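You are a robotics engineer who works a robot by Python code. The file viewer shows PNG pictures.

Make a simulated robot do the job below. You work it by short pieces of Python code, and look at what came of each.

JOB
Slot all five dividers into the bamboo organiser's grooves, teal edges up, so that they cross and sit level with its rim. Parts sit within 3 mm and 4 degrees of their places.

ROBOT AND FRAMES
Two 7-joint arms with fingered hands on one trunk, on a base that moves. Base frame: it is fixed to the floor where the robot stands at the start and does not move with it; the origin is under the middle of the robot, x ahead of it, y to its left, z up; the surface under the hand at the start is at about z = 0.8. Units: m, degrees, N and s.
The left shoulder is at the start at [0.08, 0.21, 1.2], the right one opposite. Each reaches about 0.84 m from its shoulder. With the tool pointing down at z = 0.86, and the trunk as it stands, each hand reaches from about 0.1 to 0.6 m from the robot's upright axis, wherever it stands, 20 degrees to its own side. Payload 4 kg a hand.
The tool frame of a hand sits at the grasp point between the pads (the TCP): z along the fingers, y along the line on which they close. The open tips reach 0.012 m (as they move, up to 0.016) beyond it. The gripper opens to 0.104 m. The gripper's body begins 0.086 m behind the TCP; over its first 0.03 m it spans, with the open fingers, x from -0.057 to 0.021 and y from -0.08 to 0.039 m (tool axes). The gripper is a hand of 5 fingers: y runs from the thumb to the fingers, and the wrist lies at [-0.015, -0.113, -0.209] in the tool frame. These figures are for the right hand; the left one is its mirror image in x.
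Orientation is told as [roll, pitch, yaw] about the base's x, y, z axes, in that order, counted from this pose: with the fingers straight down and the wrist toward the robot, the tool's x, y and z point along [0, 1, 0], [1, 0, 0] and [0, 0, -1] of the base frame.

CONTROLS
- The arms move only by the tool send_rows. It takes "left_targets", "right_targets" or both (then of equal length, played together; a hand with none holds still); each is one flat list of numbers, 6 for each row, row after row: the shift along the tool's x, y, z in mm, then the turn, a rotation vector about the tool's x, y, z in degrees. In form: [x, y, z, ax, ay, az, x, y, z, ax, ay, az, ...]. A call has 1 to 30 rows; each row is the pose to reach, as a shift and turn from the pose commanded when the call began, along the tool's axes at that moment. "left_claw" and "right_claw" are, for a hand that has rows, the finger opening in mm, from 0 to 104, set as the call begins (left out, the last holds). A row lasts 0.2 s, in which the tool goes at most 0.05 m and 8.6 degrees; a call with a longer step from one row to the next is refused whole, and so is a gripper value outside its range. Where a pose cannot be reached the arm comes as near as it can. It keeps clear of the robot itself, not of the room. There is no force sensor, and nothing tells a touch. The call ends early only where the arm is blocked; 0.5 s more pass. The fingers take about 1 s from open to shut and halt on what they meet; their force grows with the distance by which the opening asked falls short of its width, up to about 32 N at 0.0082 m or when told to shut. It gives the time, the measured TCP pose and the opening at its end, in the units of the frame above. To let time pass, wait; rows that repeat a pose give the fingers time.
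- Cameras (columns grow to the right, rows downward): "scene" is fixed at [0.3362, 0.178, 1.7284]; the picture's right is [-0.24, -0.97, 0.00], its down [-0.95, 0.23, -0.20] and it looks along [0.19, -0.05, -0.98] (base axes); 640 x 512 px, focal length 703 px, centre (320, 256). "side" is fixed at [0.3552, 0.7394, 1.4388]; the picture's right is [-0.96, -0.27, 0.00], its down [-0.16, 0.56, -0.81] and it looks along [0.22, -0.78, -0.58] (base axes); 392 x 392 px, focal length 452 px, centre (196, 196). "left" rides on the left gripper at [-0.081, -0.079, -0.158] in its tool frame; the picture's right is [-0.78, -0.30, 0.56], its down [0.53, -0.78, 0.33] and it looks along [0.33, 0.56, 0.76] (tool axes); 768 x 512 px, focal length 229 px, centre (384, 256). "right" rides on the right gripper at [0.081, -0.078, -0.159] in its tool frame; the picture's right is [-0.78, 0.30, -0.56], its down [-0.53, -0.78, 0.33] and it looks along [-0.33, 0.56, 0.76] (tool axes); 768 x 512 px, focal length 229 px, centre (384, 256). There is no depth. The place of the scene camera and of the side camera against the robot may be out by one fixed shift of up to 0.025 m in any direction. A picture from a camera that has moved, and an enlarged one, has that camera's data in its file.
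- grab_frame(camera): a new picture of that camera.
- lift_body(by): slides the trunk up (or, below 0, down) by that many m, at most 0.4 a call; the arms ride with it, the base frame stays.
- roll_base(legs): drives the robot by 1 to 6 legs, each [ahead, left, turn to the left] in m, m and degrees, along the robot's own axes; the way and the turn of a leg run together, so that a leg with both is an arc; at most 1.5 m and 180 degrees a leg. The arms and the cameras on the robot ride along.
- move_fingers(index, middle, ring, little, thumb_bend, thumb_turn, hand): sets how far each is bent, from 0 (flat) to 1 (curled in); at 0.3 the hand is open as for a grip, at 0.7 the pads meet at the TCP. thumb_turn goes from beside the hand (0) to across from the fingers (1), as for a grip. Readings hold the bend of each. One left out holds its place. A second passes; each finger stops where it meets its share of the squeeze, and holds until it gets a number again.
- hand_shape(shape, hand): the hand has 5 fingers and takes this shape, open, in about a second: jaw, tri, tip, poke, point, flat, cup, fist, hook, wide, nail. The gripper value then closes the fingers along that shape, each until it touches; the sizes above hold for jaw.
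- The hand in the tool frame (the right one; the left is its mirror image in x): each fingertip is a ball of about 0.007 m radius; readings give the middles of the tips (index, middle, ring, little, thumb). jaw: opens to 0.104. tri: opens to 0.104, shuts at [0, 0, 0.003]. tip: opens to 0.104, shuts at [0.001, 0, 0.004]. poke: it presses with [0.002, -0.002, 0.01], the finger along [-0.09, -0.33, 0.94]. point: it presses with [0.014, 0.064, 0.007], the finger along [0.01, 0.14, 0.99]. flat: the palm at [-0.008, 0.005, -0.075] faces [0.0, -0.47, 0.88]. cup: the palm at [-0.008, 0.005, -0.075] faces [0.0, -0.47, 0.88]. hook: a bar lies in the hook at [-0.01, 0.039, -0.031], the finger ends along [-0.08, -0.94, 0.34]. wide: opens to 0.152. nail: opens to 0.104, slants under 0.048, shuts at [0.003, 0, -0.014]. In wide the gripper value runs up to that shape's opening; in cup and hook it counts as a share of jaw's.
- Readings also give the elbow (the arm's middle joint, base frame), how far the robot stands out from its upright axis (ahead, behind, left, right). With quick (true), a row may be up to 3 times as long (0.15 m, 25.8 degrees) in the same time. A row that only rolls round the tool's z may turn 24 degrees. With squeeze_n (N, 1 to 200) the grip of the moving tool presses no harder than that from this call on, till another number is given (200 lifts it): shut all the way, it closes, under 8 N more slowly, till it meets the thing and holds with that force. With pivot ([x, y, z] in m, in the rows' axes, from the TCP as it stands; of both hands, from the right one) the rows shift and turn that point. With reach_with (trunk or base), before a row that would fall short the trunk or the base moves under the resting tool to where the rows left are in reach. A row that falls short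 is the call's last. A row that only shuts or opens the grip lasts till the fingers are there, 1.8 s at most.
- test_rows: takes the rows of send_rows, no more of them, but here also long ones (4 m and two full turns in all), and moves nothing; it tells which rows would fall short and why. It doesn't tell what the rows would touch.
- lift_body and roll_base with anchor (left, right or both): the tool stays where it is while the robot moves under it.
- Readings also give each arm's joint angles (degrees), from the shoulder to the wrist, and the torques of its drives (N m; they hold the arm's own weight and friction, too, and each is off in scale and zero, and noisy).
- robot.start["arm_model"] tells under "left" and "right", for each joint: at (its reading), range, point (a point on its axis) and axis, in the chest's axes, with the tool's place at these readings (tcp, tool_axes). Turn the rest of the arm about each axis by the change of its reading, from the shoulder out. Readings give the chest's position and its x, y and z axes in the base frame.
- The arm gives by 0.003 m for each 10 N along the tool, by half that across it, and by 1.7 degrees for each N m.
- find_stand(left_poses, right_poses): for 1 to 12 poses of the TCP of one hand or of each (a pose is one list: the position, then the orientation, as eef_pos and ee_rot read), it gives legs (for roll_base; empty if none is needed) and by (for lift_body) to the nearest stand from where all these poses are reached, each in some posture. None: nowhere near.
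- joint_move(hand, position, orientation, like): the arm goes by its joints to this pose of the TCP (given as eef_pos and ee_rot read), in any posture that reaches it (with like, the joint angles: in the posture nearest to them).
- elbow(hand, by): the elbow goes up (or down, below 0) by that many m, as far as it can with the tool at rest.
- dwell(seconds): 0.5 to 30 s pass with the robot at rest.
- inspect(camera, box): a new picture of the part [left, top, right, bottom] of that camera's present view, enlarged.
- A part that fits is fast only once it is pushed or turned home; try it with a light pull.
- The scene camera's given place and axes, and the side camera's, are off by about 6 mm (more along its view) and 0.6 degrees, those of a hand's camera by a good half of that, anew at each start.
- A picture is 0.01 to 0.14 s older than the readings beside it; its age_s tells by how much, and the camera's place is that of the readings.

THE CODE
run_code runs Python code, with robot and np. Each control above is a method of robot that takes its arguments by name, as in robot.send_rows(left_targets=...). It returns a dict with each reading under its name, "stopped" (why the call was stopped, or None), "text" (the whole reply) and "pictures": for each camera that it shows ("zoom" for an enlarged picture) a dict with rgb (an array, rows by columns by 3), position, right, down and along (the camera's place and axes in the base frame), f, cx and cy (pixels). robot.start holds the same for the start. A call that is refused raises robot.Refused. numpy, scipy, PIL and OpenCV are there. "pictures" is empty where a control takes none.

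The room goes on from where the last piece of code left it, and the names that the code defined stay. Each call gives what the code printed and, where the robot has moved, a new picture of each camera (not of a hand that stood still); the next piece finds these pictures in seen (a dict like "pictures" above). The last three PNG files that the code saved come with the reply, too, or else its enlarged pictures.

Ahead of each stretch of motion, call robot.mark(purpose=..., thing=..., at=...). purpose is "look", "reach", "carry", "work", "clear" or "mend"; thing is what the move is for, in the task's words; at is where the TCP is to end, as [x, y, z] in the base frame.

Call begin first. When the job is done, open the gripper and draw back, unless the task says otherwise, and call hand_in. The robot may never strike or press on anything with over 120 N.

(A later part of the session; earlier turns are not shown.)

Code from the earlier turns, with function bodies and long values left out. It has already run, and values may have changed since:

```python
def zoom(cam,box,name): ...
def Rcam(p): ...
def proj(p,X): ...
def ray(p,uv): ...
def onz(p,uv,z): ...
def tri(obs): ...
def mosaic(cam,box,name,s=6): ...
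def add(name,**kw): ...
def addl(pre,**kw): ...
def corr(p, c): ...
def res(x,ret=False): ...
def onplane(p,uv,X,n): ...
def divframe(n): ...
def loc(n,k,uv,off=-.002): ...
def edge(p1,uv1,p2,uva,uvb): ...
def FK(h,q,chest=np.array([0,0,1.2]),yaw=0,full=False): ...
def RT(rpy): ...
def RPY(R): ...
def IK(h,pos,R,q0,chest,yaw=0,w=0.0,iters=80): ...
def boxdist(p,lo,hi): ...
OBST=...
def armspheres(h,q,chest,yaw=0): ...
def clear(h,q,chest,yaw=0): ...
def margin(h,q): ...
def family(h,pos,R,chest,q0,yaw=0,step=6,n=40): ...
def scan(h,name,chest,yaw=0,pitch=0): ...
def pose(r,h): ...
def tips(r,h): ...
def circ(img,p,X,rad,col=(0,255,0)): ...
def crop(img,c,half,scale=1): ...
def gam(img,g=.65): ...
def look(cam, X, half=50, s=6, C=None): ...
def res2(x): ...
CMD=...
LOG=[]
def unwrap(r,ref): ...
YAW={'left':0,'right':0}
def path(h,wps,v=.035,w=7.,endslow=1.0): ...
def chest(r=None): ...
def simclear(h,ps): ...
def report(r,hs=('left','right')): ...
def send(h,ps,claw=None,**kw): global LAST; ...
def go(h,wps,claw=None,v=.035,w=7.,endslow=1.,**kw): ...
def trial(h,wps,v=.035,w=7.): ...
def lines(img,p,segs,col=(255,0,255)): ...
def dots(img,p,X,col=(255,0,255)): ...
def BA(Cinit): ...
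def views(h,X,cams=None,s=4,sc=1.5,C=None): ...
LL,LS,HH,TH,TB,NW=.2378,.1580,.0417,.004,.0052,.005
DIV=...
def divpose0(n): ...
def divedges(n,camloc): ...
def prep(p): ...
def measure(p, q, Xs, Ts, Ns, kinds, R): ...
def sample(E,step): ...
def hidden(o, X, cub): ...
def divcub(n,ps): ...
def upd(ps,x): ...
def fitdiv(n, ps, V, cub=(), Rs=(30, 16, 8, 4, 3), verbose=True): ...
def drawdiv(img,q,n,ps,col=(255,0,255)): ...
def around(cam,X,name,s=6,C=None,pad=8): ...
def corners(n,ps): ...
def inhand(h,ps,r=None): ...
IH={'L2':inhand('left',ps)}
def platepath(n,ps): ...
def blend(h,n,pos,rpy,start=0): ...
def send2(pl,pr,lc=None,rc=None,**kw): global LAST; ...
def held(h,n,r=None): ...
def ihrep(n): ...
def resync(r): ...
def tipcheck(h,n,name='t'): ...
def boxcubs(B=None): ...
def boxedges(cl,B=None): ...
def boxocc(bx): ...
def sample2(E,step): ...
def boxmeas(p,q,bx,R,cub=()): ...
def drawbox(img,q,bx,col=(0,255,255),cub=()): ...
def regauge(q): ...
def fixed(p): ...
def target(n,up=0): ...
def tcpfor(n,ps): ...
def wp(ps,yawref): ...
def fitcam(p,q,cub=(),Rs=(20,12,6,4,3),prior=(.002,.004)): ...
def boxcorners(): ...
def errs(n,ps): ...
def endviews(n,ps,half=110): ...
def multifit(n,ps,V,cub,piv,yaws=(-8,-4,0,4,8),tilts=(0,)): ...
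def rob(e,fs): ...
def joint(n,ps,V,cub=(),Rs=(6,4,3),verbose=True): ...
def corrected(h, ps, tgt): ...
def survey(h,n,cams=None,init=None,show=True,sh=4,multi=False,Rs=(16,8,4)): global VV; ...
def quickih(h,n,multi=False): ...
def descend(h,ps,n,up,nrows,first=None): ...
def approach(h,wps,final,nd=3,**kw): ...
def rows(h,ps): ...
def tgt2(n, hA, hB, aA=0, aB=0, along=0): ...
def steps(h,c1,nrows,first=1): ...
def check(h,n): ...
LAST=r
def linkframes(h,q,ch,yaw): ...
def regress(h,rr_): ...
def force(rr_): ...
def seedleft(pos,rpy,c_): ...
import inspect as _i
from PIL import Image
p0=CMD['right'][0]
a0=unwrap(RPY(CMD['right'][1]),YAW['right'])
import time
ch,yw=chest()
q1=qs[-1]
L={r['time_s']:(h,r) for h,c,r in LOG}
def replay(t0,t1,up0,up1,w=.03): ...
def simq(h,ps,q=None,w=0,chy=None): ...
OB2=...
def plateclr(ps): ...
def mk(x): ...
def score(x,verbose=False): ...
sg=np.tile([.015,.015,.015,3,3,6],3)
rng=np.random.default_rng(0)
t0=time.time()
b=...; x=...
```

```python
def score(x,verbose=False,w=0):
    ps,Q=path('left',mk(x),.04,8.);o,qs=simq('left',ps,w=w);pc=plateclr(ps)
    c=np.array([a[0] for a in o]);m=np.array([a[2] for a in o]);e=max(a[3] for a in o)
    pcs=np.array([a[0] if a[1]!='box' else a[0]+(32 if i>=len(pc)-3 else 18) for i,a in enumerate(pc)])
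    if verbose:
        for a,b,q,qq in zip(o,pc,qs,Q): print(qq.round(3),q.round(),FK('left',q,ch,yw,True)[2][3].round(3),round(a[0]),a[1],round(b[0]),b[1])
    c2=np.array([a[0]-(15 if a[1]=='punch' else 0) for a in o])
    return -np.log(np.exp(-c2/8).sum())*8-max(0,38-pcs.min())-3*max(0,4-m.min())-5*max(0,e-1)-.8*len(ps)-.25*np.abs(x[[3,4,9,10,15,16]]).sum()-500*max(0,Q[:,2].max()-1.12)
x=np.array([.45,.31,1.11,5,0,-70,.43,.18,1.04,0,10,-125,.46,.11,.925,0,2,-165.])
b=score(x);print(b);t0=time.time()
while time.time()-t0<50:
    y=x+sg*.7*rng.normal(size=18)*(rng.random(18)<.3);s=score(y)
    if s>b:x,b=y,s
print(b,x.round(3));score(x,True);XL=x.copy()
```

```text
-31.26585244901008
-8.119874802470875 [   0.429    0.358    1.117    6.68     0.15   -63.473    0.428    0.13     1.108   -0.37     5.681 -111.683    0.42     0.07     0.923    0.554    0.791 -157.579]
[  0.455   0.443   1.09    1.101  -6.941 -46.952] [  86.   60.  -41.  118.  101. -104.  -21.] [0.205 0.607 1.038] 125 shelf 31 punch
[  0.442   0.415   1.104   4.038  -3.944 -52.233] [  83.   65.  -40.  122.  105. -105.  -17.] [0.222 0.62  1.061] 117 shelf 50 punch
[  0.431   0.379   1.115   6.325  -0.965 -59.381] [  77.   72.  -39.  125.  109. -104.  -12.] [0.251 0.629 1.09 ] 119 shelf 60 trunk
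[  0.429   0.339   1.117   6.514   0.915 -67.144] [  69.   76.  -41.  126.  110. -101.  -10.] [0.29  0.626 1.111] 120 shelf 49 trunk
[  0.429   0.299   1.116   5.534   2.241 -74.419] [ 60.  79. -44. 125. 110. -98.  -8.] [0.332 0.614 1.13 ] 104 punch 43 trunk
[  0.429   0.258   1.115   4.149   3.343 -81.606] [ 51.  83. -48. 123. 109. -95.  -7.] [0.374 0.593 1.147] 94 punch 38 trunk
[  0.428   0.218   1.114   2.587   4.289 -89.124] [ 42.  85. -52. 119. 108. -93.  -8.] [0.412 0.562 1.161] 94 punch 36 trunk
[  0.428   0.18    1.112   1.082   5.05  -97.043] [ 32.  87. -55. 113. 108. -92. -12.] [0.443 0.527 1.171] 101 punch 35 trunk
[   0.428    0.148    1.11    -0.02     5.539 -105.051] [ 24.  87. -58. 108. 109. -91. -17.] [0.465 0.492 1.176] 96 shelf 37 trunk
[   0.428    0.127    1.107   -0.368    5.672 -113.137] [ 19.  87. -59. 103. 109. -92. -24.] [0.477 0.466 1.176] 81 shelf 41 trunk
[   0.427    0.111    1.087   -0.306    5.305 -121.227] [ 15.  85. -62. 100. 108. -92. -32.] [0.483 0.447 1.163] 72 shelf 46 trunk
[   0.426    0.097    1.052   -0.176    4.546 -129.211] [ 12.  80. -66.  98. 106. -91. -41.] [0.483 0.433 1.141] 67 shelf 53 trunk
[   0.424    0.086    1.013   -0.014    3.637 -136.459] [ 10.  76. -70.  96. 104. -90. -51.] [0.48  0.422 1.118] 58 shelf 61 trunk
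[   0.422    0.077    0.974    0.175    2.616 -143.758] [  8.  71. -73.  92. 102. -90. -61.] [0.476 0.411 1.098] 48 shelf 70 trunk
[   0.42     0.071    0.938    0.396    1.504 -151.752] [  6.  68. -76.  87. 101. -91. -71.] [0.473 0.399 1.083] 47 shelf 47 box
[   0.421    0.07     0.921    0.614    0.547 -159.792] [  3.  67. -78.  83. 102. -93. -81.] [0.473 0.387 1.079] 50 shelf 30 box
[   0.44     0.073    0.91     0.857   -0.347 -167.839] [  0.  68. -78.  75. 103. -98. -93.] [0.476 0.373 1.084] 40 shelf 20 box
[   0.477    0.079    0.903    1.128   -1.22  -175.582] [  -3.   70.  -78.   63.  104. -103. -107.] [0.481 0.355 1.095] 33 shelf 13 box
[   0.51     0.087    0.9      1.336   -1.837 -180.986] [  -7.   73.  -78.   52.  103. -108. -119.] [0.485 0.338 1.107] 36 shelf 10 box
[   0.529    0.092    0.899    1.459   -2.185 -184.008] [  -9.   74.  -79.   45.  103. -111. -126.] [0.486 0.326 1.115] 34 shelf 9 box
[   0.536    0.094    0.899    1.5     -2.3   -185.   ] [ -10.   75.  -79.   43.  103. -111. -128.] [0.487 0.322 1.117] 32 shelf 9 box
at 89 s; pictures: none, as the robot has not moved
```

```python
w1=[(p0+[0,0,.035],a0),((.550,.035,.925),(1,-6,-76))]
ps1,Q1=path('right',w1);o,qs=simq('right',ps1);print(len(ps1),[(round(a[0]),a[1][:2],round(a[2])) for a in o]);q1=qs[-1];print(q1.round())
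endR=((.54,-.15,.96),(0,-10,8))
F=family('right',np.array(endR[0]),RT(endR[1]),ch,np.array([60,90,-100,115,50,-50,60.]),yw)
for q in sorted(F,key=lambda q:q[0]):
    if not 15<q[0]<55: continue
    T=[q1+(q-q1)*t for t in np.linspace(0,1,15)]
    c=min(clear('right',x,ch,yw) for x in T);P=np.array([FK('right',x,ch,yw)[0] for x in T])
    print('   ',q.round(),'el',FK('right',q,ch,yw,True)[2][3].round(3),'clr',round(c[0]*1000),c[1],'zmin',P[:,2].min().round(3),'zmax',P[:,2].max().round(3),'x',P[:,0].min().round(3),P[:,0].max().round(3))
t=robot.test_rows(right_targets=rows('right',ps1))['text'];print(t[:500])
if 'short' not in t.split('\n')[0] and min(a[0] for a in o)>30:
    robot.mark(purpose='clear',thing='short divider',at=[.54,-.15,.96])
    r=send('right',ps1);YAW['right']=-76
```

```text
5 [(57, 'sh', 7), (56, 'sh', 7), (58, 'sh', 8), (61, 'sh', 8), (63, 'sh', 8)]
[   6.   96. -113.   93.   81. -107.  161.]
    [  18.   15.   15.  126.   26. -101.  -27.] el [ 0.254 -0.079  0.903] clr 35 shelf zmin 0.918 zmax 1.05 x 0.477 0.583
    [  21.   14.   10.  126.   26. -100.  -26.] el [ 0.251 -0.083  0.903] clr 39 shelf zmin 0.917 zmax 1.041 x 0.478 0.581
    [  25.   14.    6.  126.   27. -100.  -25.] el [ 0.248 -0.088  0.903] clr 44 shelf zmin 0.915 zmax 1.032 x 0.48 0.579
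    [ 29.  14.   2. 126.  28. -99. -24.] el [ 0.246 -0.092  0.903] clr 49 shelf zmin 0.914 zmax 1.024 x 0.481 0.577
    [ 33.  14.  -3. 126.  28. -99. -24.] el [ 0.243 -0.097  0.903] clr 54 shelf zmin 0.913 zmax 1.017 x 0.482 0.575
    [ 37.  14.  -7. 126.  29. -99. -23.] el [ 0.24  -0.101  0.903] clr 58 shelf zmin 0.91 zmax 1.009 x 0.483 0.573
    [ 41.  14. -11. 126.  29. -98. -22.] el [ 0.237 -0.106  0.903] clr 62 shelf zmin 0.908 zmax 1.001 x 0.484 0.571
    [ 45.  15. -16. 126.  30. -98. -21.] el [ 0.235 -0.111  0.903] clr 63 shelf zmin 0.906 zmax 0.993 x 0.485 0.569
    [ 49.  15. -20. 126.  31. -97. -20.] el [ 0.232 -0.116  0.904] clr 63 shelf zmin 0.903 zmax 0.986 x 0.486 0.566
    [ 53.  15. -24. 126.  31. -96. -19.] el [ 0.229 -0.121  0.905] clr 63 shelf zmin 0.901 zmax 0.98 x 0.486 0.563
every row is in reach
right fingertips at the last pose, as now bent (base frame): [[0.558, 0.022, 0.923], [0.541, 0.019, 0.924], [0.526, 0.016, 0.926], [0.51, 0.013, 0.938], [0.546, 0.048, 0.921]]
t 90.0 stopped None chest [0.1203, 0.1441, 1.1974] [0.1167, 0.1433, -0.2]
right [0.5496, 0.0353, 0.9259] [1.3, -5.9, -75.9] err mm [-0.4  0.3  0.9] deg [ 0.17 -0.27  0.13] gap 0.0155 q [4.9, 99.3, -115.4, 93.6, 83.9, -104.7, 162.4] elbow [0.4904, -0.1117, 1.2541] tq [0.38, 11.98, 4.36, -0.46, -0.24, -0.97, -0.04] clear (np.float64(0.06549827737368505), 'shelf')
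at 90 s; pictures: scene, right, side
```

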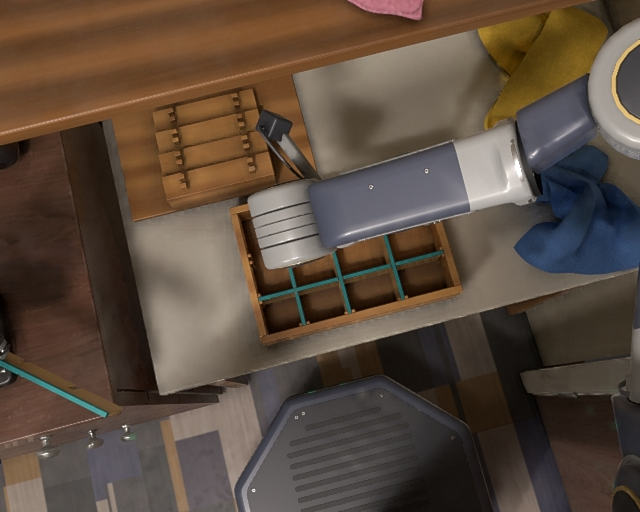

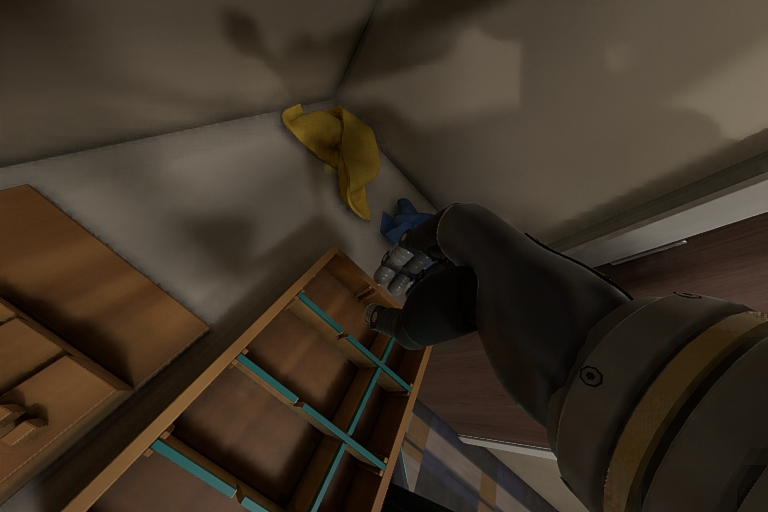

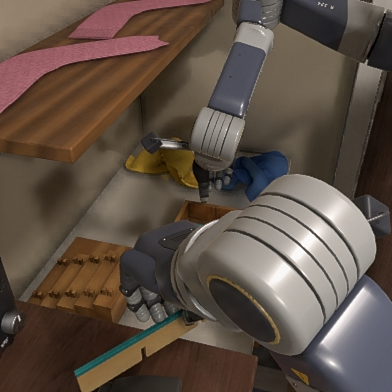

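```python
q1=np.array(LAST['right_joint angles']);ch,yw=chest()
qe=min(F,key=lambda q:abs(q[0]-41))
for t in np.linspace(0,1,13):
    q=q1+(qe-q1)*t;p,R,pts,_=FK('right',q,ch,yw,True);print(p.round(3),RPY(R).round(),'el',pts[3].round(3),'wr',pts[5].round(3),clear('right',q,ch,yw))
z=robot.inspect(camera='right',box=[120,230,440,512])['pictures']['zoom'];Image.fromarray(z['rgb']).save('/tmp/z1.png')
```

```text
[0.548 0.033 0.926] [  2.  -6. -76.] el [ 0.489 -0.112  1.255] wr [0.496 0.158 1.123] (np.float64(0.06549827737368505), 'shelf')
[0.518 0.069 0.91 ] [ -7.   5. -62.] el [ 0.491 -0.129  1.215] wr [0.482 0.159 1.128] (np.float64(0.06346948922599424), 'shelf')
[0.495 0.102 0.908] [ -9.  16. -48.] el [ 0.487 -0.145  1.175] wr [0.475 0.153 1.14 ] (np.float64(0.06748500830100794), 'shelf')
[0.481 0.128 0.918] [ -6.  25. -33.] el [ 0.477 -0.159  1.136] wr [0.472 0.141 1.156] (np.float64(0.08628989106917008), 'shelf')
[0.477 0.146 0.934] [  3.  30. -18.] el [ 0.461 -0.17   1.097] wr [0.474 0.121 1.172] (np.float64(0.08293169950753464), 'shelf')
[0.484 0.152 0.955] [12. 29. -3.] el [ 0.441 -0.178  1.06 ] wr [0.479 0.093 1.186] (np.float64(0.07831248189959554), 'shelf')
[0.5   0.146 0.975] [20. 23.  8.] el [ 0.417 -0.181  1.026] wr [0.483 0.058 1.196] (np.float64(0.07557700920185986), 'shelf')
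[0.522 0.126 0.991] [23. 15. 14.] el [ 0.389 -0.18   0.995] wr [0.485 0.017 1.2  ] (np.float64(0.06710194257900037), 'shelf')
[0.544 0.092 1.002] [24.  6. 16.] el [ 0.359 -0.175  0.968] wr [ 0.482 -0.027  1.199] (np.float64(0.06271473168679093), 'shelf')
[0.563 0.044 1.004] [21. -1. 15.] el [ 0.328 -0.164  0.945] wr [ 0.472 -0.073  1.192] (np.float64(0.0632666319912999), 'shelf')
[ 0.572 -0.016  0.997] [15. -7. 14.] el [ 0.297 -0.15   0.926] wr [ 0.455 -0.116  1.179] (np.float64(0.07380070741844783), 'shelf')
[ 0.566 -0.083  0.982] [  8. -10.  11.] el [ 0.266 -0.13   0.911] wr [ 0.429 -0.155  1.163] (np.float64(0.09530009706566986), 'shelf')
[ 0.54  -0.151  0.959] [ -0. -10.   8.] el [ 0.237 -0.107  0.902] wr [ 0.395 -0.187  1.145] (np.float64(0.12486145157143434), 'shelf')
at 90 s; pictures: z1.png
```

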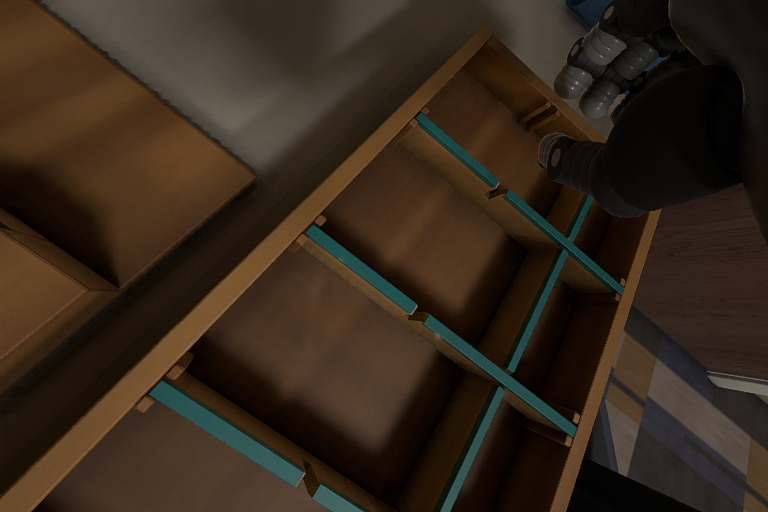

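```python
robot.mark(purpose='clear',thing='short divider',at=list(endR[0]))
try:
    r=robot.joint_move(hand='right',position=list(endR[0]),orientation=list(endR[1]),like=[float(v) for v in qe]);LAST=r
    CMD['right']=(np.array(endR[0]),RT(endR[1]));YAW['right']=endR[1][2];report(r);print(r['text'][:400])
except robot.Refused as e: print('refused',e)
```

```text
t 94.4 stopped stopped (right hand): the arm was blocked; the commanded pose is now the measured one chest [0.1182, 0.1434, 1.1994] [0.1164, 0.1432, -0.2]
left [0.4568, 0.4519, 1.0844] [0.1, -8.1, -45.3] err mm [-2.2 -0.1 -0.6] deg [-0.   -0.14  0.01] gap 0.0004 q [87.1, 58.5, -41.1, 116.8, 100.0, -104.2, -22.5] elbow [0.197, 0.6016, 1.0307] tq [-0.88, 8.54, 2.44, -0.31, 0.26, 0.87, 0.04] clear (np.float64(0.12460021751562571), 'radio')
right [0.5904, 0.0585, 1.0897] [32.4, -16.6, 23.5] err mm [ 50.4 208.5 129.7] deg [32.3   2.4  22.55] gap 0.0142 q [-9.4, 40.4, 23.0, 111.9, 42.0, -110.6, 0.1] elbow [0.3722, -0.0318, 0.9584] tq [-0.17, 12.25, -0.68, 3.31, 1.09, 1.89, 0.04] clear (np.float64(-0.005417354016677294), 'shelf')
time_s: 94.4
left_eef_pos: [0.4568, 0.4519, 1.0844]
left_ee_rot: [0.1, -8.1, -45.3]
left_finger_gap: 0.0004
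left_shape: jaw
left_bend: [0.7, 0.7, 0.71, 0.71, 0.7, 1.0]
left_fingertips: [[-0.0068, 0.0059, 0.0046], [0.0103, 0.0063, 0.0048], [0.0278, 0.0042, -0.0005], [0.0411, 0.0046, -0.0119], [-0.0006, -0.0081, 0.003]]
left_joint angles: [87.1, 58.5, -41.1, 116.8, 100.0, -104.2, -22.5]
left_joint t
at 94 s; pictures: scene, right, side
```

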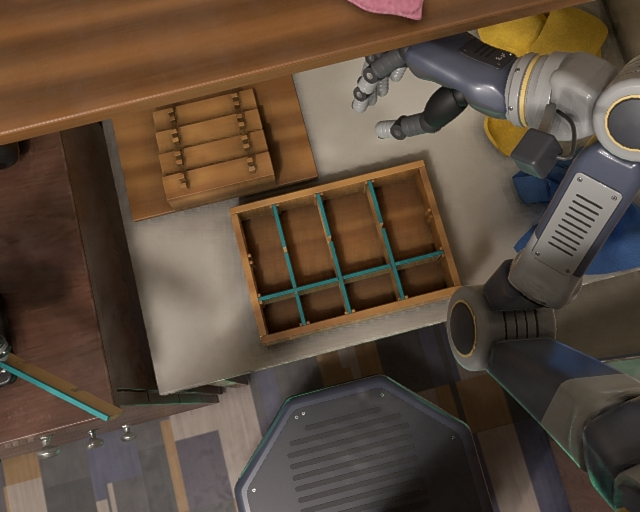

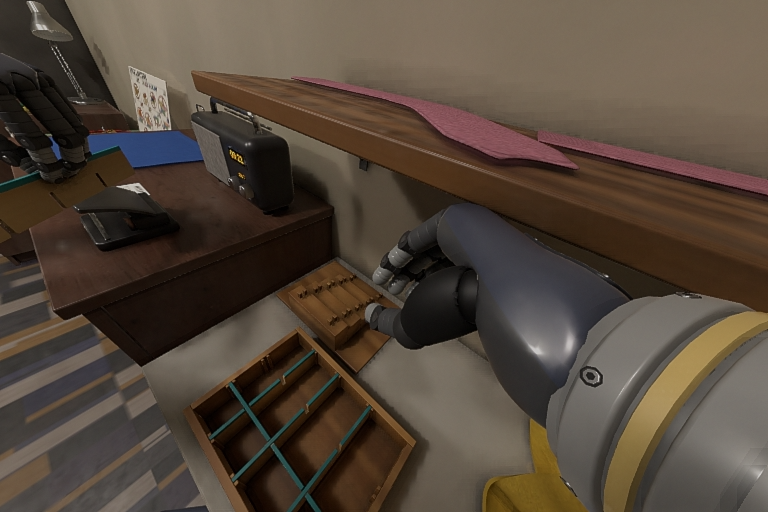

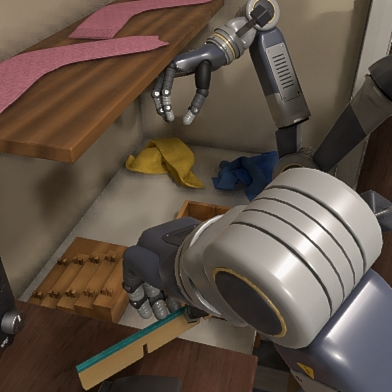

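```python
print(r['text'])
pm,Rm=pose(LAST,'right');CMD['right']=(pm,Rm);YAW['right']=23.5;am=RPY(Rm)
try: print(force(LAST))
except Exception as e: print(e)
wr=[(pm+[-.04,-.005,-.012],am),((.535,-.06,1.02),(15,-14,16)),endR]
ps,Q=path('right',wr,.03,6.);o,qs=simq('right',ps)
for a,q,qq in zip(o,qs,Q): print(qq.round(3),q.round(),FK('right',q,*chest(),True)[2][3].round(3),round(a[0]),a[1])
print(robot.test_rows(right_targets=rows('right',ps))['text'][:600])
```

```text
time_s: 94.4
left_eef_pos: [0.4568, 0.4519, 1.0844]
left_ee_rot: [0.1, -8.1, -45.3]
left_finger_gap: 0.0004
left_shape: jaw
left_bend: [0.7, 0.7, 0.71, 0.71, 0.7, 1.0]
left_fingertips: [[-0.0068, 0.0059, 0.0046], [0.0103, 0.0063, 0.0048], [0.0278, 0.0042, -0.0005], [0.0411, 0.0046, -0.0119], [-0.0006, -0.0081, 0.003]]
left_joint angles: [87.1, 58.5, -41.1, 116.8, 100.0, -104.2, -22.5]
left_joint torques: [-0.88, 8.54, 2.44, -0.31, 0.26, 0.87, 0.04]
left_elbow: [0.197, 0.6016, 1.0307]
right_eef_pos: [0.5904, 0.0585, 1.0897]
right_ee_rot: [32.4, -16.6, 23.5]
right_finger_gap: 0.0142
right_shape: jaw
right_bend: [0.64, 0.64, 0.65, 0.63, 0.65, 1.0]
right_fingertips: [[0.0055, 0.0142, 0.0044], [-0.0111, 0.015, 0.0033], [-0.0267, 0.015, -0.0003], [-0.043, 0.0175, -0.0122], [0.0005, -0.0165, 0.0029]]
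right_joint angles: [-9.4, 40.4, 23.0, 111.9, 42.0, -110.6, 0.1]
right_joint torques: [-0.17, 12.25, -0.68, 3.31, 1.09, 1.89, 0.04]
right_elbow: [0.3722, -0.0318, 0.9584]
trunk travel left (down, up): [-0.574, 0.266]
robot x, y, heading: [0.1164, 0.1432, -0.2]
stands out: [0.535, 0.27, 0.528, 0.313]
chest position: [0.1182, 0.1434, 1.1994]
chest axes: [[1.0, -0.0016, -0.0008], [0.0016, 1.0, 0.0001], [0.0008, -0.0001, 1.0]]
stopped (right hand): the arm was blocked; the commanded pose is now the measured one
(array([-0.16,  2.4 , -0.31,  0.29,  0.48,  0.91,  0.09]), array([-3.1, -1. , -5.6]), array([ 0.25, -0.31, -0.32]))
[  0.582   0.058   1.088  32.4   -16.6    23.5  ] [ -10.   39.   23.  113.   42. -111.    0.] [ 0.368 -0.031  0.956] -1 shelf
[  0.559   0.056   1.083  32.4   -16.6    23.5  ] [ -10.   36.   24.  118.   44. -113.    1.] [ 0.354 -0.032  0.947] 17 shelf
[  0.544   0.039   1.067  30.635 -16.369  22.775] [  -8.   32.   26.  122.   45. -113.   -1.] [ 0.337 -0.039  0.936] 38 shelf
[  0.54    0.013   1.055  26.693 -15.833  21.133] [  -6.   30.   26.  124.   44. -115.   -4.] [ 0.33  -0.047  0.931] 50 shelf
[  0.537  -0.013   1.043  22.501 -15.232  19.354] [  -2.   28.   26.  125.   42. -115.   -8.] [ 0.322 -0.054  0.927] 60 shelf
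[  0.535  -0.04    1.031  18.264 -14.575  17.501] [   1.   27.   26.  127.   39. -115.  -12.] [ 0.314 -0.061  0.923] 71 shelf
[  0.535  -0.065   1.017  14.136 -13.829  15.584] [   3.   24.   26.  127.   36. -114.  -17.] [ 0.304 -0.065  0.919] 82 shelf
[  0.535  -0.09    1.002  10.095 -12.917  13.56 ] [   5.   22.   26.  128.   33. -111.  -21.] [ 0.291 -0.068  0.914] 93 shelf
[  0.536  -0.115   0.985   6.052 -11.845  11.416] [   6.   19.   26.  127.   29. -108.  -25.] [ 0.278 -0.068  0.91 ] 105 shelf
[  0.538  -0.134   0.971   2.687 -10.85    9.546] [   7.   17.   26.  127.   26. -105.  -28.] [ 0.267 -0.068  0.907] 115 shelf
[  0.539  -0.146   0.963   0.671 -10.216   8.39 ] [   7.   16.   25.  126.   24. -102.  -29.] [ 0.261 -0.068  0.906] 122 shelf
[  0.54  -0.15   0.96  -0.   -10.     8.  ] [   7.   16.   25.  126.   23. -101.  -29.] [ 0.259 -0.068  0.906] 124 shelf
every row is in reach
right fingertips at the last pose, as now bent (base frame): [[0.556, -0.139, 0.961], [0.56, -0.155, 0.961], [0.561, -0.171, 0.965], [0.564, -0.187, 0.977], [0.528, -0.149, 0.956]]
at 94 s; pictures: scene, side
```

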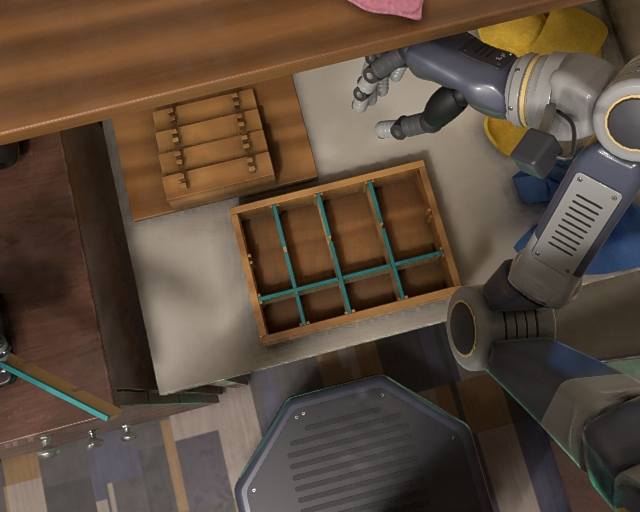

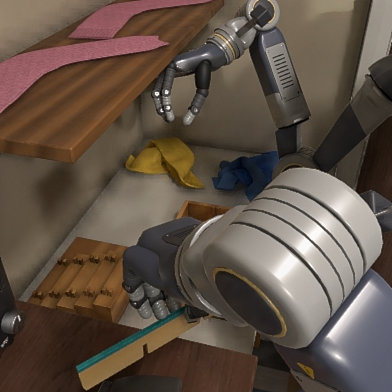

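```python
wr=[(pm+[-.035,-.005,-.014],am+[-2,-2,0]),((.54,-.06,1.01),(13,-18,16)),((.54,-.15,.96),(0,-12,8))]
ps,Q=path('right',wr,.03,6.);o,qs=simq('right',ps)
print([(round(a[0]),round(a[2])) for a in o])
t=robot.test_rows(right_targets=rows('right',ps))['text'];print(t[:100])
if t.startswith('every'):
    robot.mark(purpose='mend',thing='right hand off the shelf edge',at=[.54,-.15,.96])
    r=send('right',ps);YAW['right']=8;report(r,['left'])
```

```text
[(-1, 5), (19, 5), (41, 5), (54, 5), (66, 6), (78, 7), (89, 9), (100, 11), (110, 13), (118, 15), (123, 16), (125, 16)]
every row is in reach
right fingertips at the last pose, as now bent (base frame): [[0.556, -0.139, 
t 97.1 stopped None chest [0.1195, 0.1449, 1.1995] [0.1164, 0.1438, -0.1]
right [0.5419, -0.1476, 0.9637] [-0.1, -12.2, 8.2] err mm [1.9 2.4 3.7] deg [-0.07 -0.21  0.18] gap 0.0146 q [12.8, 13.7, 20.5, 126.8, 26.5, -99.0, -28.7] elbow [0.2502, -0.0714, 0.9046] tq [0.36, 5.38, 0.53, 4.39, 0.58, 1.0, -0.04] clear (np.float64(0.1202691793543595), 'shelf')
t 97.1 stopped None chest [0.1195, 0.1449, 1.1995] [0.1164, 0.1438, -0.1]
left [0.4587, 0.4538, 1.0842] [0.0, -8.0, -45.2] err mm [-0.3  1.8 -0.8] deg [0.  0.  0.1] gap 0.0004 q [86.9, 58.7, -41.2, 116.6, 99.9, -104.1, -22.5] elbow [0.196, 0.5995, 1.0286] tq [-0.52, 8.94, 2.56, -0.39, 0.38, 0.82, 0.11] clear (np.float64(0.12288463988928532), 'radio')
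at 97 s; pictures: scene, right, side
```

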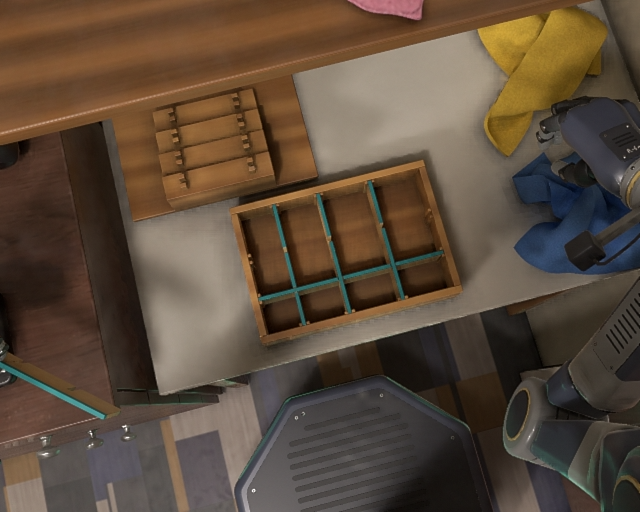

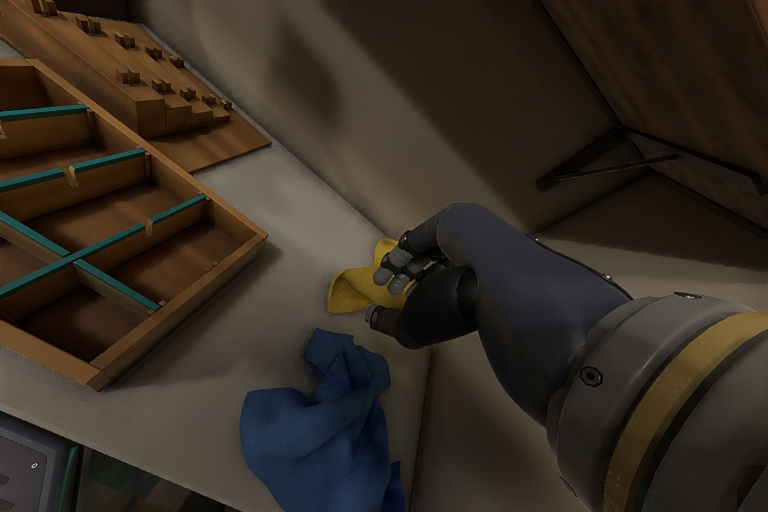

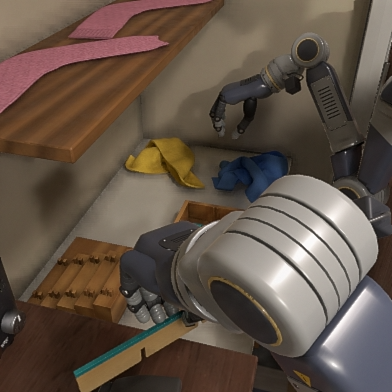

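```python
ps=quickih('left','L2',multi=True)
print(DIV['L2'])
a=around('left',corners('L2',held('left','L2')),'l2',s=3,pad=14)
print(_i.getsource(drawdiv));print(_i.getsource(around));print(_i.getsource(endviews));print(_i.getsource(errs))
hv2=tcpfor('L2',tgt2('L2',10,10));print(hv2[0],RPY(hv2[1]))
```

```text
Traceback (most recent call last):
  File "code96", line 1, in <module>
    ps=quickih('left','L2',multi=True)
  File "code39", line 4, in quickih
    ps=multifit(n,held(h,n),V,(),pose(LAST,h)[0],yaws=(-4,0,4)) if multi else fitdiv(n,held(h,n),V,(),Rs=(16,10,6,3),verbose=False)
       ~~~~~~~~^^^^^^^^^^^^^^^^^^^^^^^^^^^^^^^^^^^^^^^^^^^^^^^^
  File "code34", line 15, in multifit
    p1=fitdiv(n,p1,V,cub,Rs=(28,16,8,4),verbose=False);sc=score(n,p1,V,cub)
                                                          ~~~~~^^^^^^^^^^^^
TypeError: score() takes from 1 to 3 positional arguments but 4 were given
at 97 s; pictures: q_left.png
```

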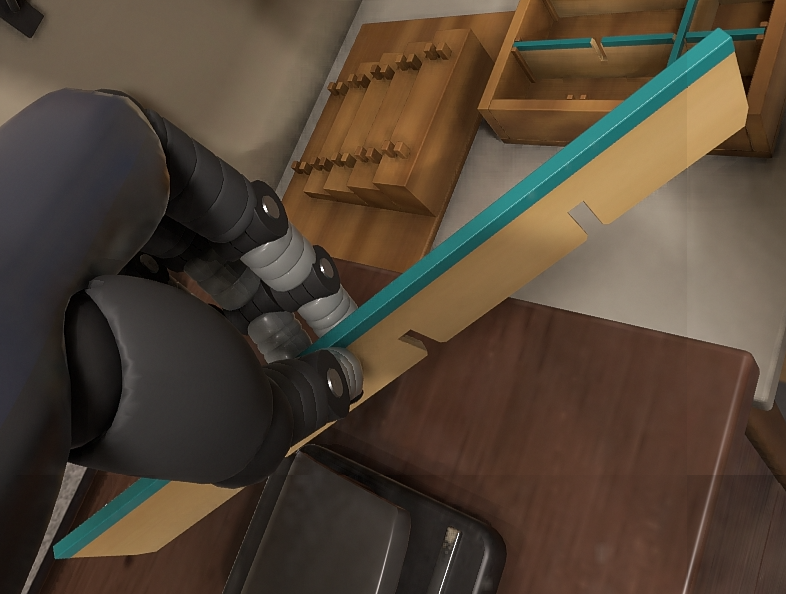

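```python
import linecache,types
src=''.join(linecache.getlines('code34'));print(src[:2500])
mine={'L','F','T','P','x','w1','a','o','mk','sg','b','t0','z','t','simq','score','ch','yw','q','qs','Q','ps','r','rng','y','s','c','p0','a0','wr','wl','end','el','pm','Rm','am','src','plateclr','replay','q1','qe','qn','pts','p','R','k','e','f','h'}
import dis
def gl(co):
    s={i.argval for i in dis.get_instructions(co) if i.opname=='LOAD_GLOBAL'}
    for c_ in co.co_consts:
        if isinstance(c_,types.CodeType): s|=gl(c_)
    return s
for n_,f_ in list(globals().items()):
    if isinstance(f_,types.FunctionType) and f_.__code__.co_filename.startswith('code'):
        u=gl(f_.__code__)&mine
        if u: print(n_,f_.__code__.co_filename,u)
```

```text
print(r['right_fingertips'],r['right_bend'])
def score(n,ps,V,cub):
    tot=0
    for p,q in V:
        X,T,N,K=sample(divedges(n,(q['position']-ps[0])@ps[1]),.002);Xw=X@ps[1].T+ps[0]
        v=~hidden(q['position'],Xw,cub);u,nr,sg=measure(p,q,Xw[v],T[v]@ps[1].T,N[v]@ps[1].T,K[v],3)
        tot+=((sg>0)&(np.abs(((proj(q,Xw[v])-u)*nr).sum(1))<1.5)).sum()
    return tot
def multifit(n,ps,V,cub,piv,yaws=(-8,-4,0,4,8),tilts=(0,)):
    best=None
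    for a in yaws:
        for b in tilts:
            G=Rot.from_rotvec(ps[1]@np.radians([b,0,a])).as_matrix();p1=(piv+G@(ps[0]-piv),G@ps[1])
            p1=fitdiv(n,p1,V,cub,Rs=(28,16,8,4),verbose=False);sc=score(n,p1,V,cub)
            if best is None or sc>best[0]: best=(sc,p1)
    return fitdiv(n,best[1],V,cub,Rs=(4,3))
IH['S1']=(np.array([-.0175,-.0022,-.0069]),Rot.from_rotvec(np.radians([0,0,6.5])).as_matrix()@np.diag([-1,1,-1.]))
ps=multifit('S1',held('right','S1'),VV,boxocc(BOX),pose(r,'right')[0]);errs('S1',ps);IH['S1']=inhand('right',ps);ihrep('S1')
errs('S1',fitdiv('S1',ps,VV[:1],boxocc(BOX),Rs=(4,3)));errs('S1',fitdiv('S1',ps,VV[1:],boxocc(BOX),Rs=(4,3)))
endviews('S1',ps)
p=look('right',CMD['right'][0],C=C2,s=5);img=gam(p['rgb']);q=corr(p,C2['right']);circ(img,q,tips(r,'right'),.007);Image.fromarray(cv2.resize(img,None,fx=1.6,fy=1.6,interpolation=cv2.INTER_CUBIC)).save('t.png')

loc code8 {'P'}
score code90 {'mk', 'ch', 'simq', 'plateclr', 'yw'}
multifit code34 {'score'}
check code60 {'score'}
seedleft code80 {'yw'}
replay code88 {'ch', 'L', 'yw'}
at 97 s; pictures: none, as the robot has not moved
```

```python
pscore=score
exec(src[src.index('def score'):src.index('def multifit')])
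ps=quickih('left','L2',multi=True)
print(DIV['L2'])
hv2=tcpfor('L2',tgt2('L2',10,10));print(hv2[0],RPY(hv2[1]))
```

```text
L2 pts [307] med 0.24 inl 1.0
L2 in hand [-6.5 -0.6 -4.1] rot about tool xyz [ 0.76 -2.04 -5.79]
(0.2378, [(0.0654, 'b'), (0.133, 'b'), (0.1908, 'b')])
[0.53509828 0.0923725  0.89902763] [  2.07091351  -0.65269373 174.41500696]
at 97 s; pictures: 1134_zoom.png, 1135_zoom.png, 1136_zoom.png
```

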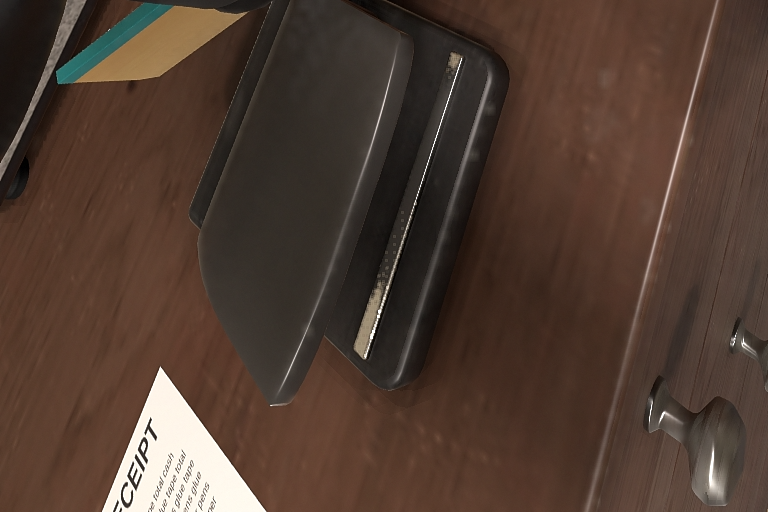

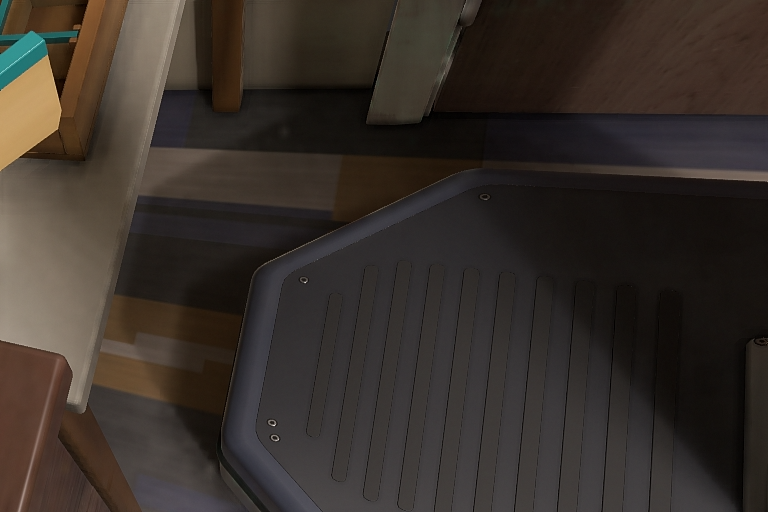

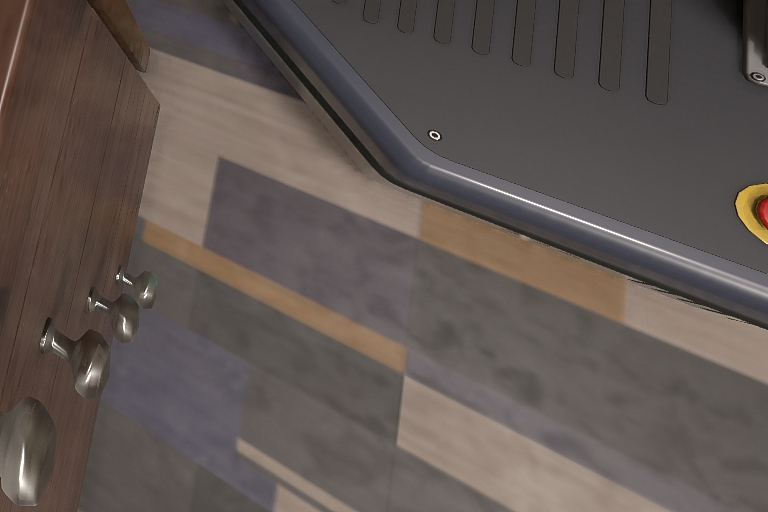

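```python
hv2=tcpfor('L2',tgt2('L2',12,12));HV=(hv2[0],unwrap(RPY(hv2[1]),-185));print(HV)
WL=[((.435,.355,1.115),(5,0,-63)),((.43,.16,1.10),(0,6,-112)),((.435,.095,.94),(.5,2,-157)),HV]
psL,QL=path('left',WL,.04,8.);print(len(psL))
for w_ in(0,.03):
    q=np.array(LAST['left_joint angles'],float);ch,yw=chest();pc=plateclr(psL)
    for (p_,R_),qq,b_ in zip(psL,QL,pc):
        q,e=IK('left',p_,R_,q,ch,yw,w=w_,iters=30 if w_ else 6);c,k=clear('left',q,ch,yw)
        print(qq.round(3),q.round(),FK('left',q,ch,yw,True)[2][3].round(3),round(c*1000),k,round(b_[0]),b_[1])
    print()
print(robot.test_rows(left_targets=rows('left',psL))['text'][:900])
```

```text
(array([0.53509828, 0.0923725 , 0.90102763]), array([   2.07091351,   -0.65269373, -185.58499304]))
21
[  0.456   0.443   1.089   0.766  -7.036 -46.784] [  85.   60.  -41.  118.  100. -104.  -21.] [0.205 0.606 1.038] 124 radio 28 punch
[  0.447   0.414   1.102   2.873  -4.257 -51.617] [  82.   65.  -41.  121.  103. -104.  -16.] [0.224 0.618 1.06 ] 112 shelf 45 punch
[  0.438   0.378   1.113   4.648  -1.331 -58.397] [  76.   71.  -40.  124.  107. -103.  -12.] [0.254 0.626 1.088] 109 shelf 67 trunk
[  0.434   0.341   1.115   4.923   0.651 -65.918] [  69.   75.  -42.  125.  108. -101.  -10.] [0.29  0.624 1.108] 112 shelf 55 trunk
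[  0.433   0.304   1.114   4.245   2.147 -73.544] [ 61.  78. -45. 124. 109. -99.  -9.] [0.328 0.613 1.124] 103 punch 46 trunk
[  0.432   0.269   1.112   3.23    3.402 -81.177] [ 53.  80. -48. 122. 109. -97. -10.] [0.365 0.595 1.137] 89 punch 40 trunk
[  0.431   0.236   1.11    2.125   4.439 -88.831] [ 44.  82. -51. 119. 109. -95. -11.] [0.398 0.571 1.148] 85 punch 36 trunk
[  0.43    0.206   1.107   1.101   5.248 -96.522] [ 37.  84. -54. 115. 109. -95. -15.] [0.426 0.544 1.155] 86 punch 35 trunk
[   0.43     0.18     1.104    0.321    5.794 -104.265] [ 30.  84. -56. 111. 109. -94. -19.] [0.447 0.517 1.16 ] 90 punch 36 trunk
[   0.43     0.16     1.1      0.       6.    -112.056] [ 25.  84. -58. 107. 109. -95. -25.] [0.461 0.493 1.16 ] 90 punch 40 trunk
[   0.43     0.144    1.086    0.019    5.78  -119.854] [ 21.  83. -60. 104. 109. -95. -33.] [0.469 0.474 1.152] 81 shelf 46 trunk
[   0.431    0.129    1.059    0.07     5.215 -127.635] [ 17.  79. -63. 101. 107. -95. -41.] [0.472 0.458 1.136] 68 punch 54 trunk
[   0.431    0.116    1.024    0.15     4.427 -135.397] [ 15.  75. -67.  98. 105. -94. -51.] [0.472 0.444 1.117] 53 punch 65 trunk
[   0.432    0.105    0.988    0.256    3.525 -143.146] [ 12.  71. -71.  94. 102. -94. -61.] [0.47  0.431 1.099] 41 shelf 78 trunk
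[   0.434    0.098    0.957    0.384    2.623 -150.895] [ 10.  69. -74.  89. 101. -95. -71.] [0.468 0.418 1.087] 32 shelf 64 box
[   0.436    0.095    0.937    0.538    1.849 -158.657] [  7.  68. -75.  85. 101. -97. -81.] [0.469 0.406 1.082] 31 shelf 45 box
[   0.45     0.094    0.923    0.82     1.137 -166.422] [   4.   68.  -76.   78.  102. -100.  -91.] [0.472 0.391 1.084] 26 shelf 31 box
[   0.479    0.093    0.911    1.251    0.419 -174.179] [  -0.   70.  -76.   67.  102. -104. -105.] [0.478 0.371 1.093] 23 shelf 20 box
[   0.509    0.092    0.904    1.695   -0.183 -180.614] [  -5.   72.  -77.   56.  101. -108. -117.] [0.482 0.348 1.104] 30 shelf 13 box
[   0.529    0.092    0.901    1.975   -0.536 -184.349] [  -8.   74.  -77.   48.  101. -110. -125.] [0.484 0.331 1.113] 30 shelf 11 box
[   0.535    0.092    0.901    2.071   -0.653 -185.585] [  -9.   74.  -77.   45.  101. -111. -128.] [0.485 0.325 1.116] 30 shelf 11 box

[  0.456   0.443   1.089   0.766  -7.036 -46.784] [  88.   62.  -44.  118.  102. -101.  -21.] [0.195 0.612 1.047] 124 radio 28 punch
[  0.447   0.414   1.102   2.873  -4.257 -51.617] [ 86.  69. -45. 121. 106. -99. -18.] [0.204 0.628 1.077] 112 shelf 45 punch
[  0.438   0.378   1.113   4.648  -1.331 -58.397] [ 81.  76. -46. 124. 110. -96. -14.] [0.227 0.64  1.114] 109 shelf 67 trunk
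[  0.434   0.341   1.115   4.923   0.651 -65.918] [ 75.  81. -48. 125. 113. -93. -13.] [0.259 0.642 1.141] 112 shelf 55 trunk
[  0.433   0.304   1.114   4.245   2.147 -73.544] [ 67.  85. -51. 124. 114. -90. -13.] [0.298 0.634 1.163] 113 shelf 46 trunk
[  0.432   0.269   1.112   3.23    3.402 -81.177] [ 59.  88. -54. 122. 114. -87. -13.] [0.338 0.618 1.18 ] 114 shelf 40 trunk
[  0.431   0.236   1.11    2.125   4.439 -88.831] [ 50.  90. -57. 119. 114. -86. -15.] [0.377 0.594 1.192] 114 shelf 36 trunk
[  0.43    0.206   1.107   1.101   5.248 -96.522] [ 42.  91. -60. 115. 114. -86. -18.] [0.41  0.566 1.197] 111 shelf 35 trunk
[   0.43     0.18     1.104    0.321    5.794 -104.265] [ 34.  91. -62. 111. 115. -87. -23.] [0.435 0.537 1.199] 110 shelf 36 trunk
[   0.43     0.16     1.1      0.       6.    -112.056] [ 28.  91. -64. 107. 115. -88. -28.] [0.453 0.512 1.197] 102 shelf 40 trunk
[   0.43     0.144    1.086    0.019    5.78  -119.854] [ 24.  89. -66. 104. 114. -88. -35.] [0.464 0.492 1.188] 87 shelf 46 trunk
[   0.431    0.129    1.059    0.07     5.215 -127.635] [ 20.  86. -70. 101. 113. -88. -44.] [0.471 0.474 1.172] 74 shelf 54 trunk
[   0.431    0.116    1.024    0.15     4.427 -135.397] [ 17.  82. -74.  98. 111. -87. -53.] [0.475 0.459 1.154] 58 shelf 65 trunk
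[   0.432    0.105    0.988    0.256    3.525 -143.146] [ 14.  78. -78.  94. 109. -87. -63.] [0.477 0.444 1.136] 41 shelf 78 trunk
[   0.434    0.098    0.957    0.384    2.623 -150.895] [ 11.  76. -81.  89. 108. -88. -73.] [0.478 0.428 1.123] 32 shelf 64 box
[   0.436    0.095    0.937    0.538    1.849 -158.657] [  8.  75. -83.  85. 109. -90. -82.] [0.48  0.414 1.118] 31 shelf 45 box
[   0.45     0.094    0.923    0.82     1.137 -166.422] [  5.  75. -85.  78. 110. -94. -93.] [0.484 0.398 1.119] 26 shelf 31 box
[   0.479    0.093    0.911    1.251    0.419 -174.179] [   1.   76.  -86.   67.  111.  -98. -106.] [0.488 0.376 1.125] 23 shelf 20 box
[   0.509    0.092    0.904    1.695   -0.183 -180.614] [  -4.   77.  -87.   56.  111. -103. -119.] [0.49  0.351 1.132] 25 shelf 13 box
[   0.529    0.092    0.901    1.975   -0.536 -184.349] [  -8.   78.  -87.   48.  110. -106. -127.] [0.491 0.334 1.138] 22 shelf 11 box
[   0.535    0.092    0.901    2.071   -0.653 -185.585] [  -9.   79.  -88.   45.  110. -107. -129.] [0.491 0.327 1.14 ] 21 shelf 11 box

every row is in reach
left fingertips at the last pose, as now bent (base frame): [[0.529, 0.101, 0.897], [0.527, 0.083, 0.897], [0.528, 0.067, 0.902], [0.527, 0.053, 0.915], [0.543, 0.094, 0.898]]
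at 97 s; pictures: scene, side
```

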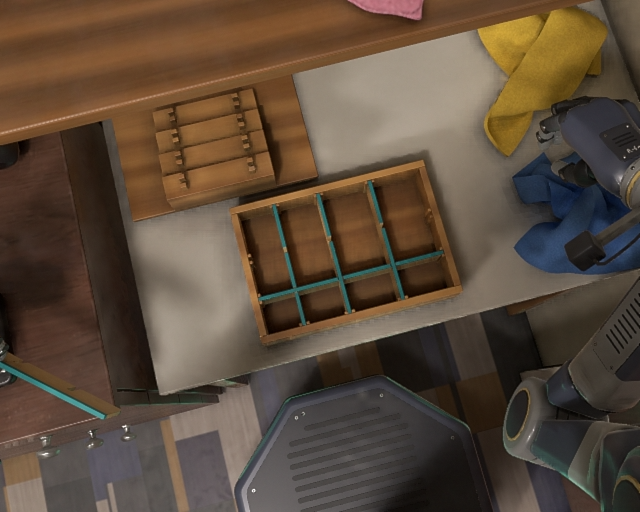

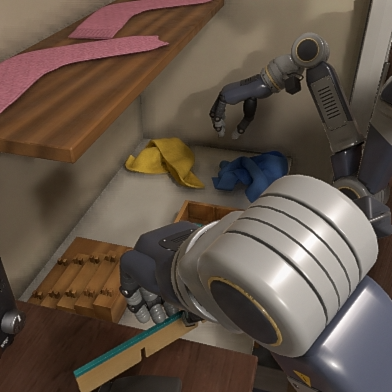

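```python
WL=[((.435,.355,1.115),(5,0,-63)),((.43,.16,1.09),(0,6,-110)),((.425,.105,.965),(.3,3,-143)),((.44,.094,.917),(1,1,-163))]
psL,QL=path('left',WL,.035,7.);print(len(psL));ok=True
for w_ in(0,.03):
    q=np.array(LAST['left_joint angles'],float);ch,yw=chest();pc=plateclr(psL);o=[]
    for (p_,R_) in psL:
        q,e=IK('left',p_,R_,q,ch,yw,w=w_,iters=30 if w_ else 6);c,k=clear('left',q,ch,yw);o.append((round(c*1000),k[:2]))
    print(o,q.round());ok&=min(a_[0] for a_ in o)>=25
print([(round(b_[0]),b_[1][:2]) for b_ in pc])
t=robot.test_rows(left_targets=rows('left',psL))['text'];print(t[:100])
if ok and t.startswith('every'):
    robot.mark(purpose='carry',thing='long divider',at=[.535,.092,.901])
    r=send('left',psL);YAW['left']=-163
```

```text
20
[(123, 'ra'), (113, 'sh'), (109, 'sh'), (111, 'sh'), (111, 'pu'), (95, 'pu'), (85, 'pu'), (82, 'pu'), (83, 'pu'), (85, 'pu'), (83, 'pu'), (73, 'pu'), (57, 'pu'), (41, 'pu'), (30, 'pu'), (29, 'pu'), (34, 'pu'), (38, 'sh'), (37, 'sh'), (37, 'sh')] [  6.  67. -77.  81. 101. -97. -88.]
[(123, 'ra'), (113, 'sh'), (109, 'sh'), (111, 'sh'), (112, 'sh'), (113, 'sh'), (114, 'sh'), (112, 'sh'), (109, 'sh'), (108, 'sh'), (100, 'sh'), (88, 'sh'), (77, 'sh'), (62, 'sh'), (52, 'sh'), (45, 'sh'), (40, 'sh'), (38, 'sh'), (37, 'sh'), (37, 'sh')] [  7.  73. -85.  81. 109. -91. -89.]
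[(27, 'pu'), (43, 'pu'), (61, 'pu'), (58, 'tr'), (50, 'tr'), (43, 'tr'), (39, 'tr'), (36, 'tr'), (35, 'tr'), (36, 'tr'), (39, 'tr'), (43, 'tr'), (48, 'tr'), (55, 'tr'), (64, 'tr'), (65, 'bo'), (47, 'bo'), (34, 'bo'), (27, 'bo'), (25, 'bo')]
every row is in reach
left fingertips at the last pose, as now bent (base frame): [[0.432, 0.1, 0.91
t 102.3 stopped None chest [0.1202, 0.1424, 1.1961] [0.1164, 0.1438, -0.1]
left [0.4397, 0.0944, 0.9168] [1.1, 1.2, -162.8] err mm [-0.3  0.4 -0.2] deg [-0.04 -0.22  0.2 ] gap 0.0004 q [6.8, 69.9, -80.8, 82.2, 104.5, -93.9, -87.3] elbow [0.4728, 0.4057, 1.0908] tq [0.01, 10.53, 5.09, 0.56, 0.66, 0.09, 0.03] clear (np.float64(0.0394430977942914), 'shelf')
at 102 s; pictures: scene, left, side
```

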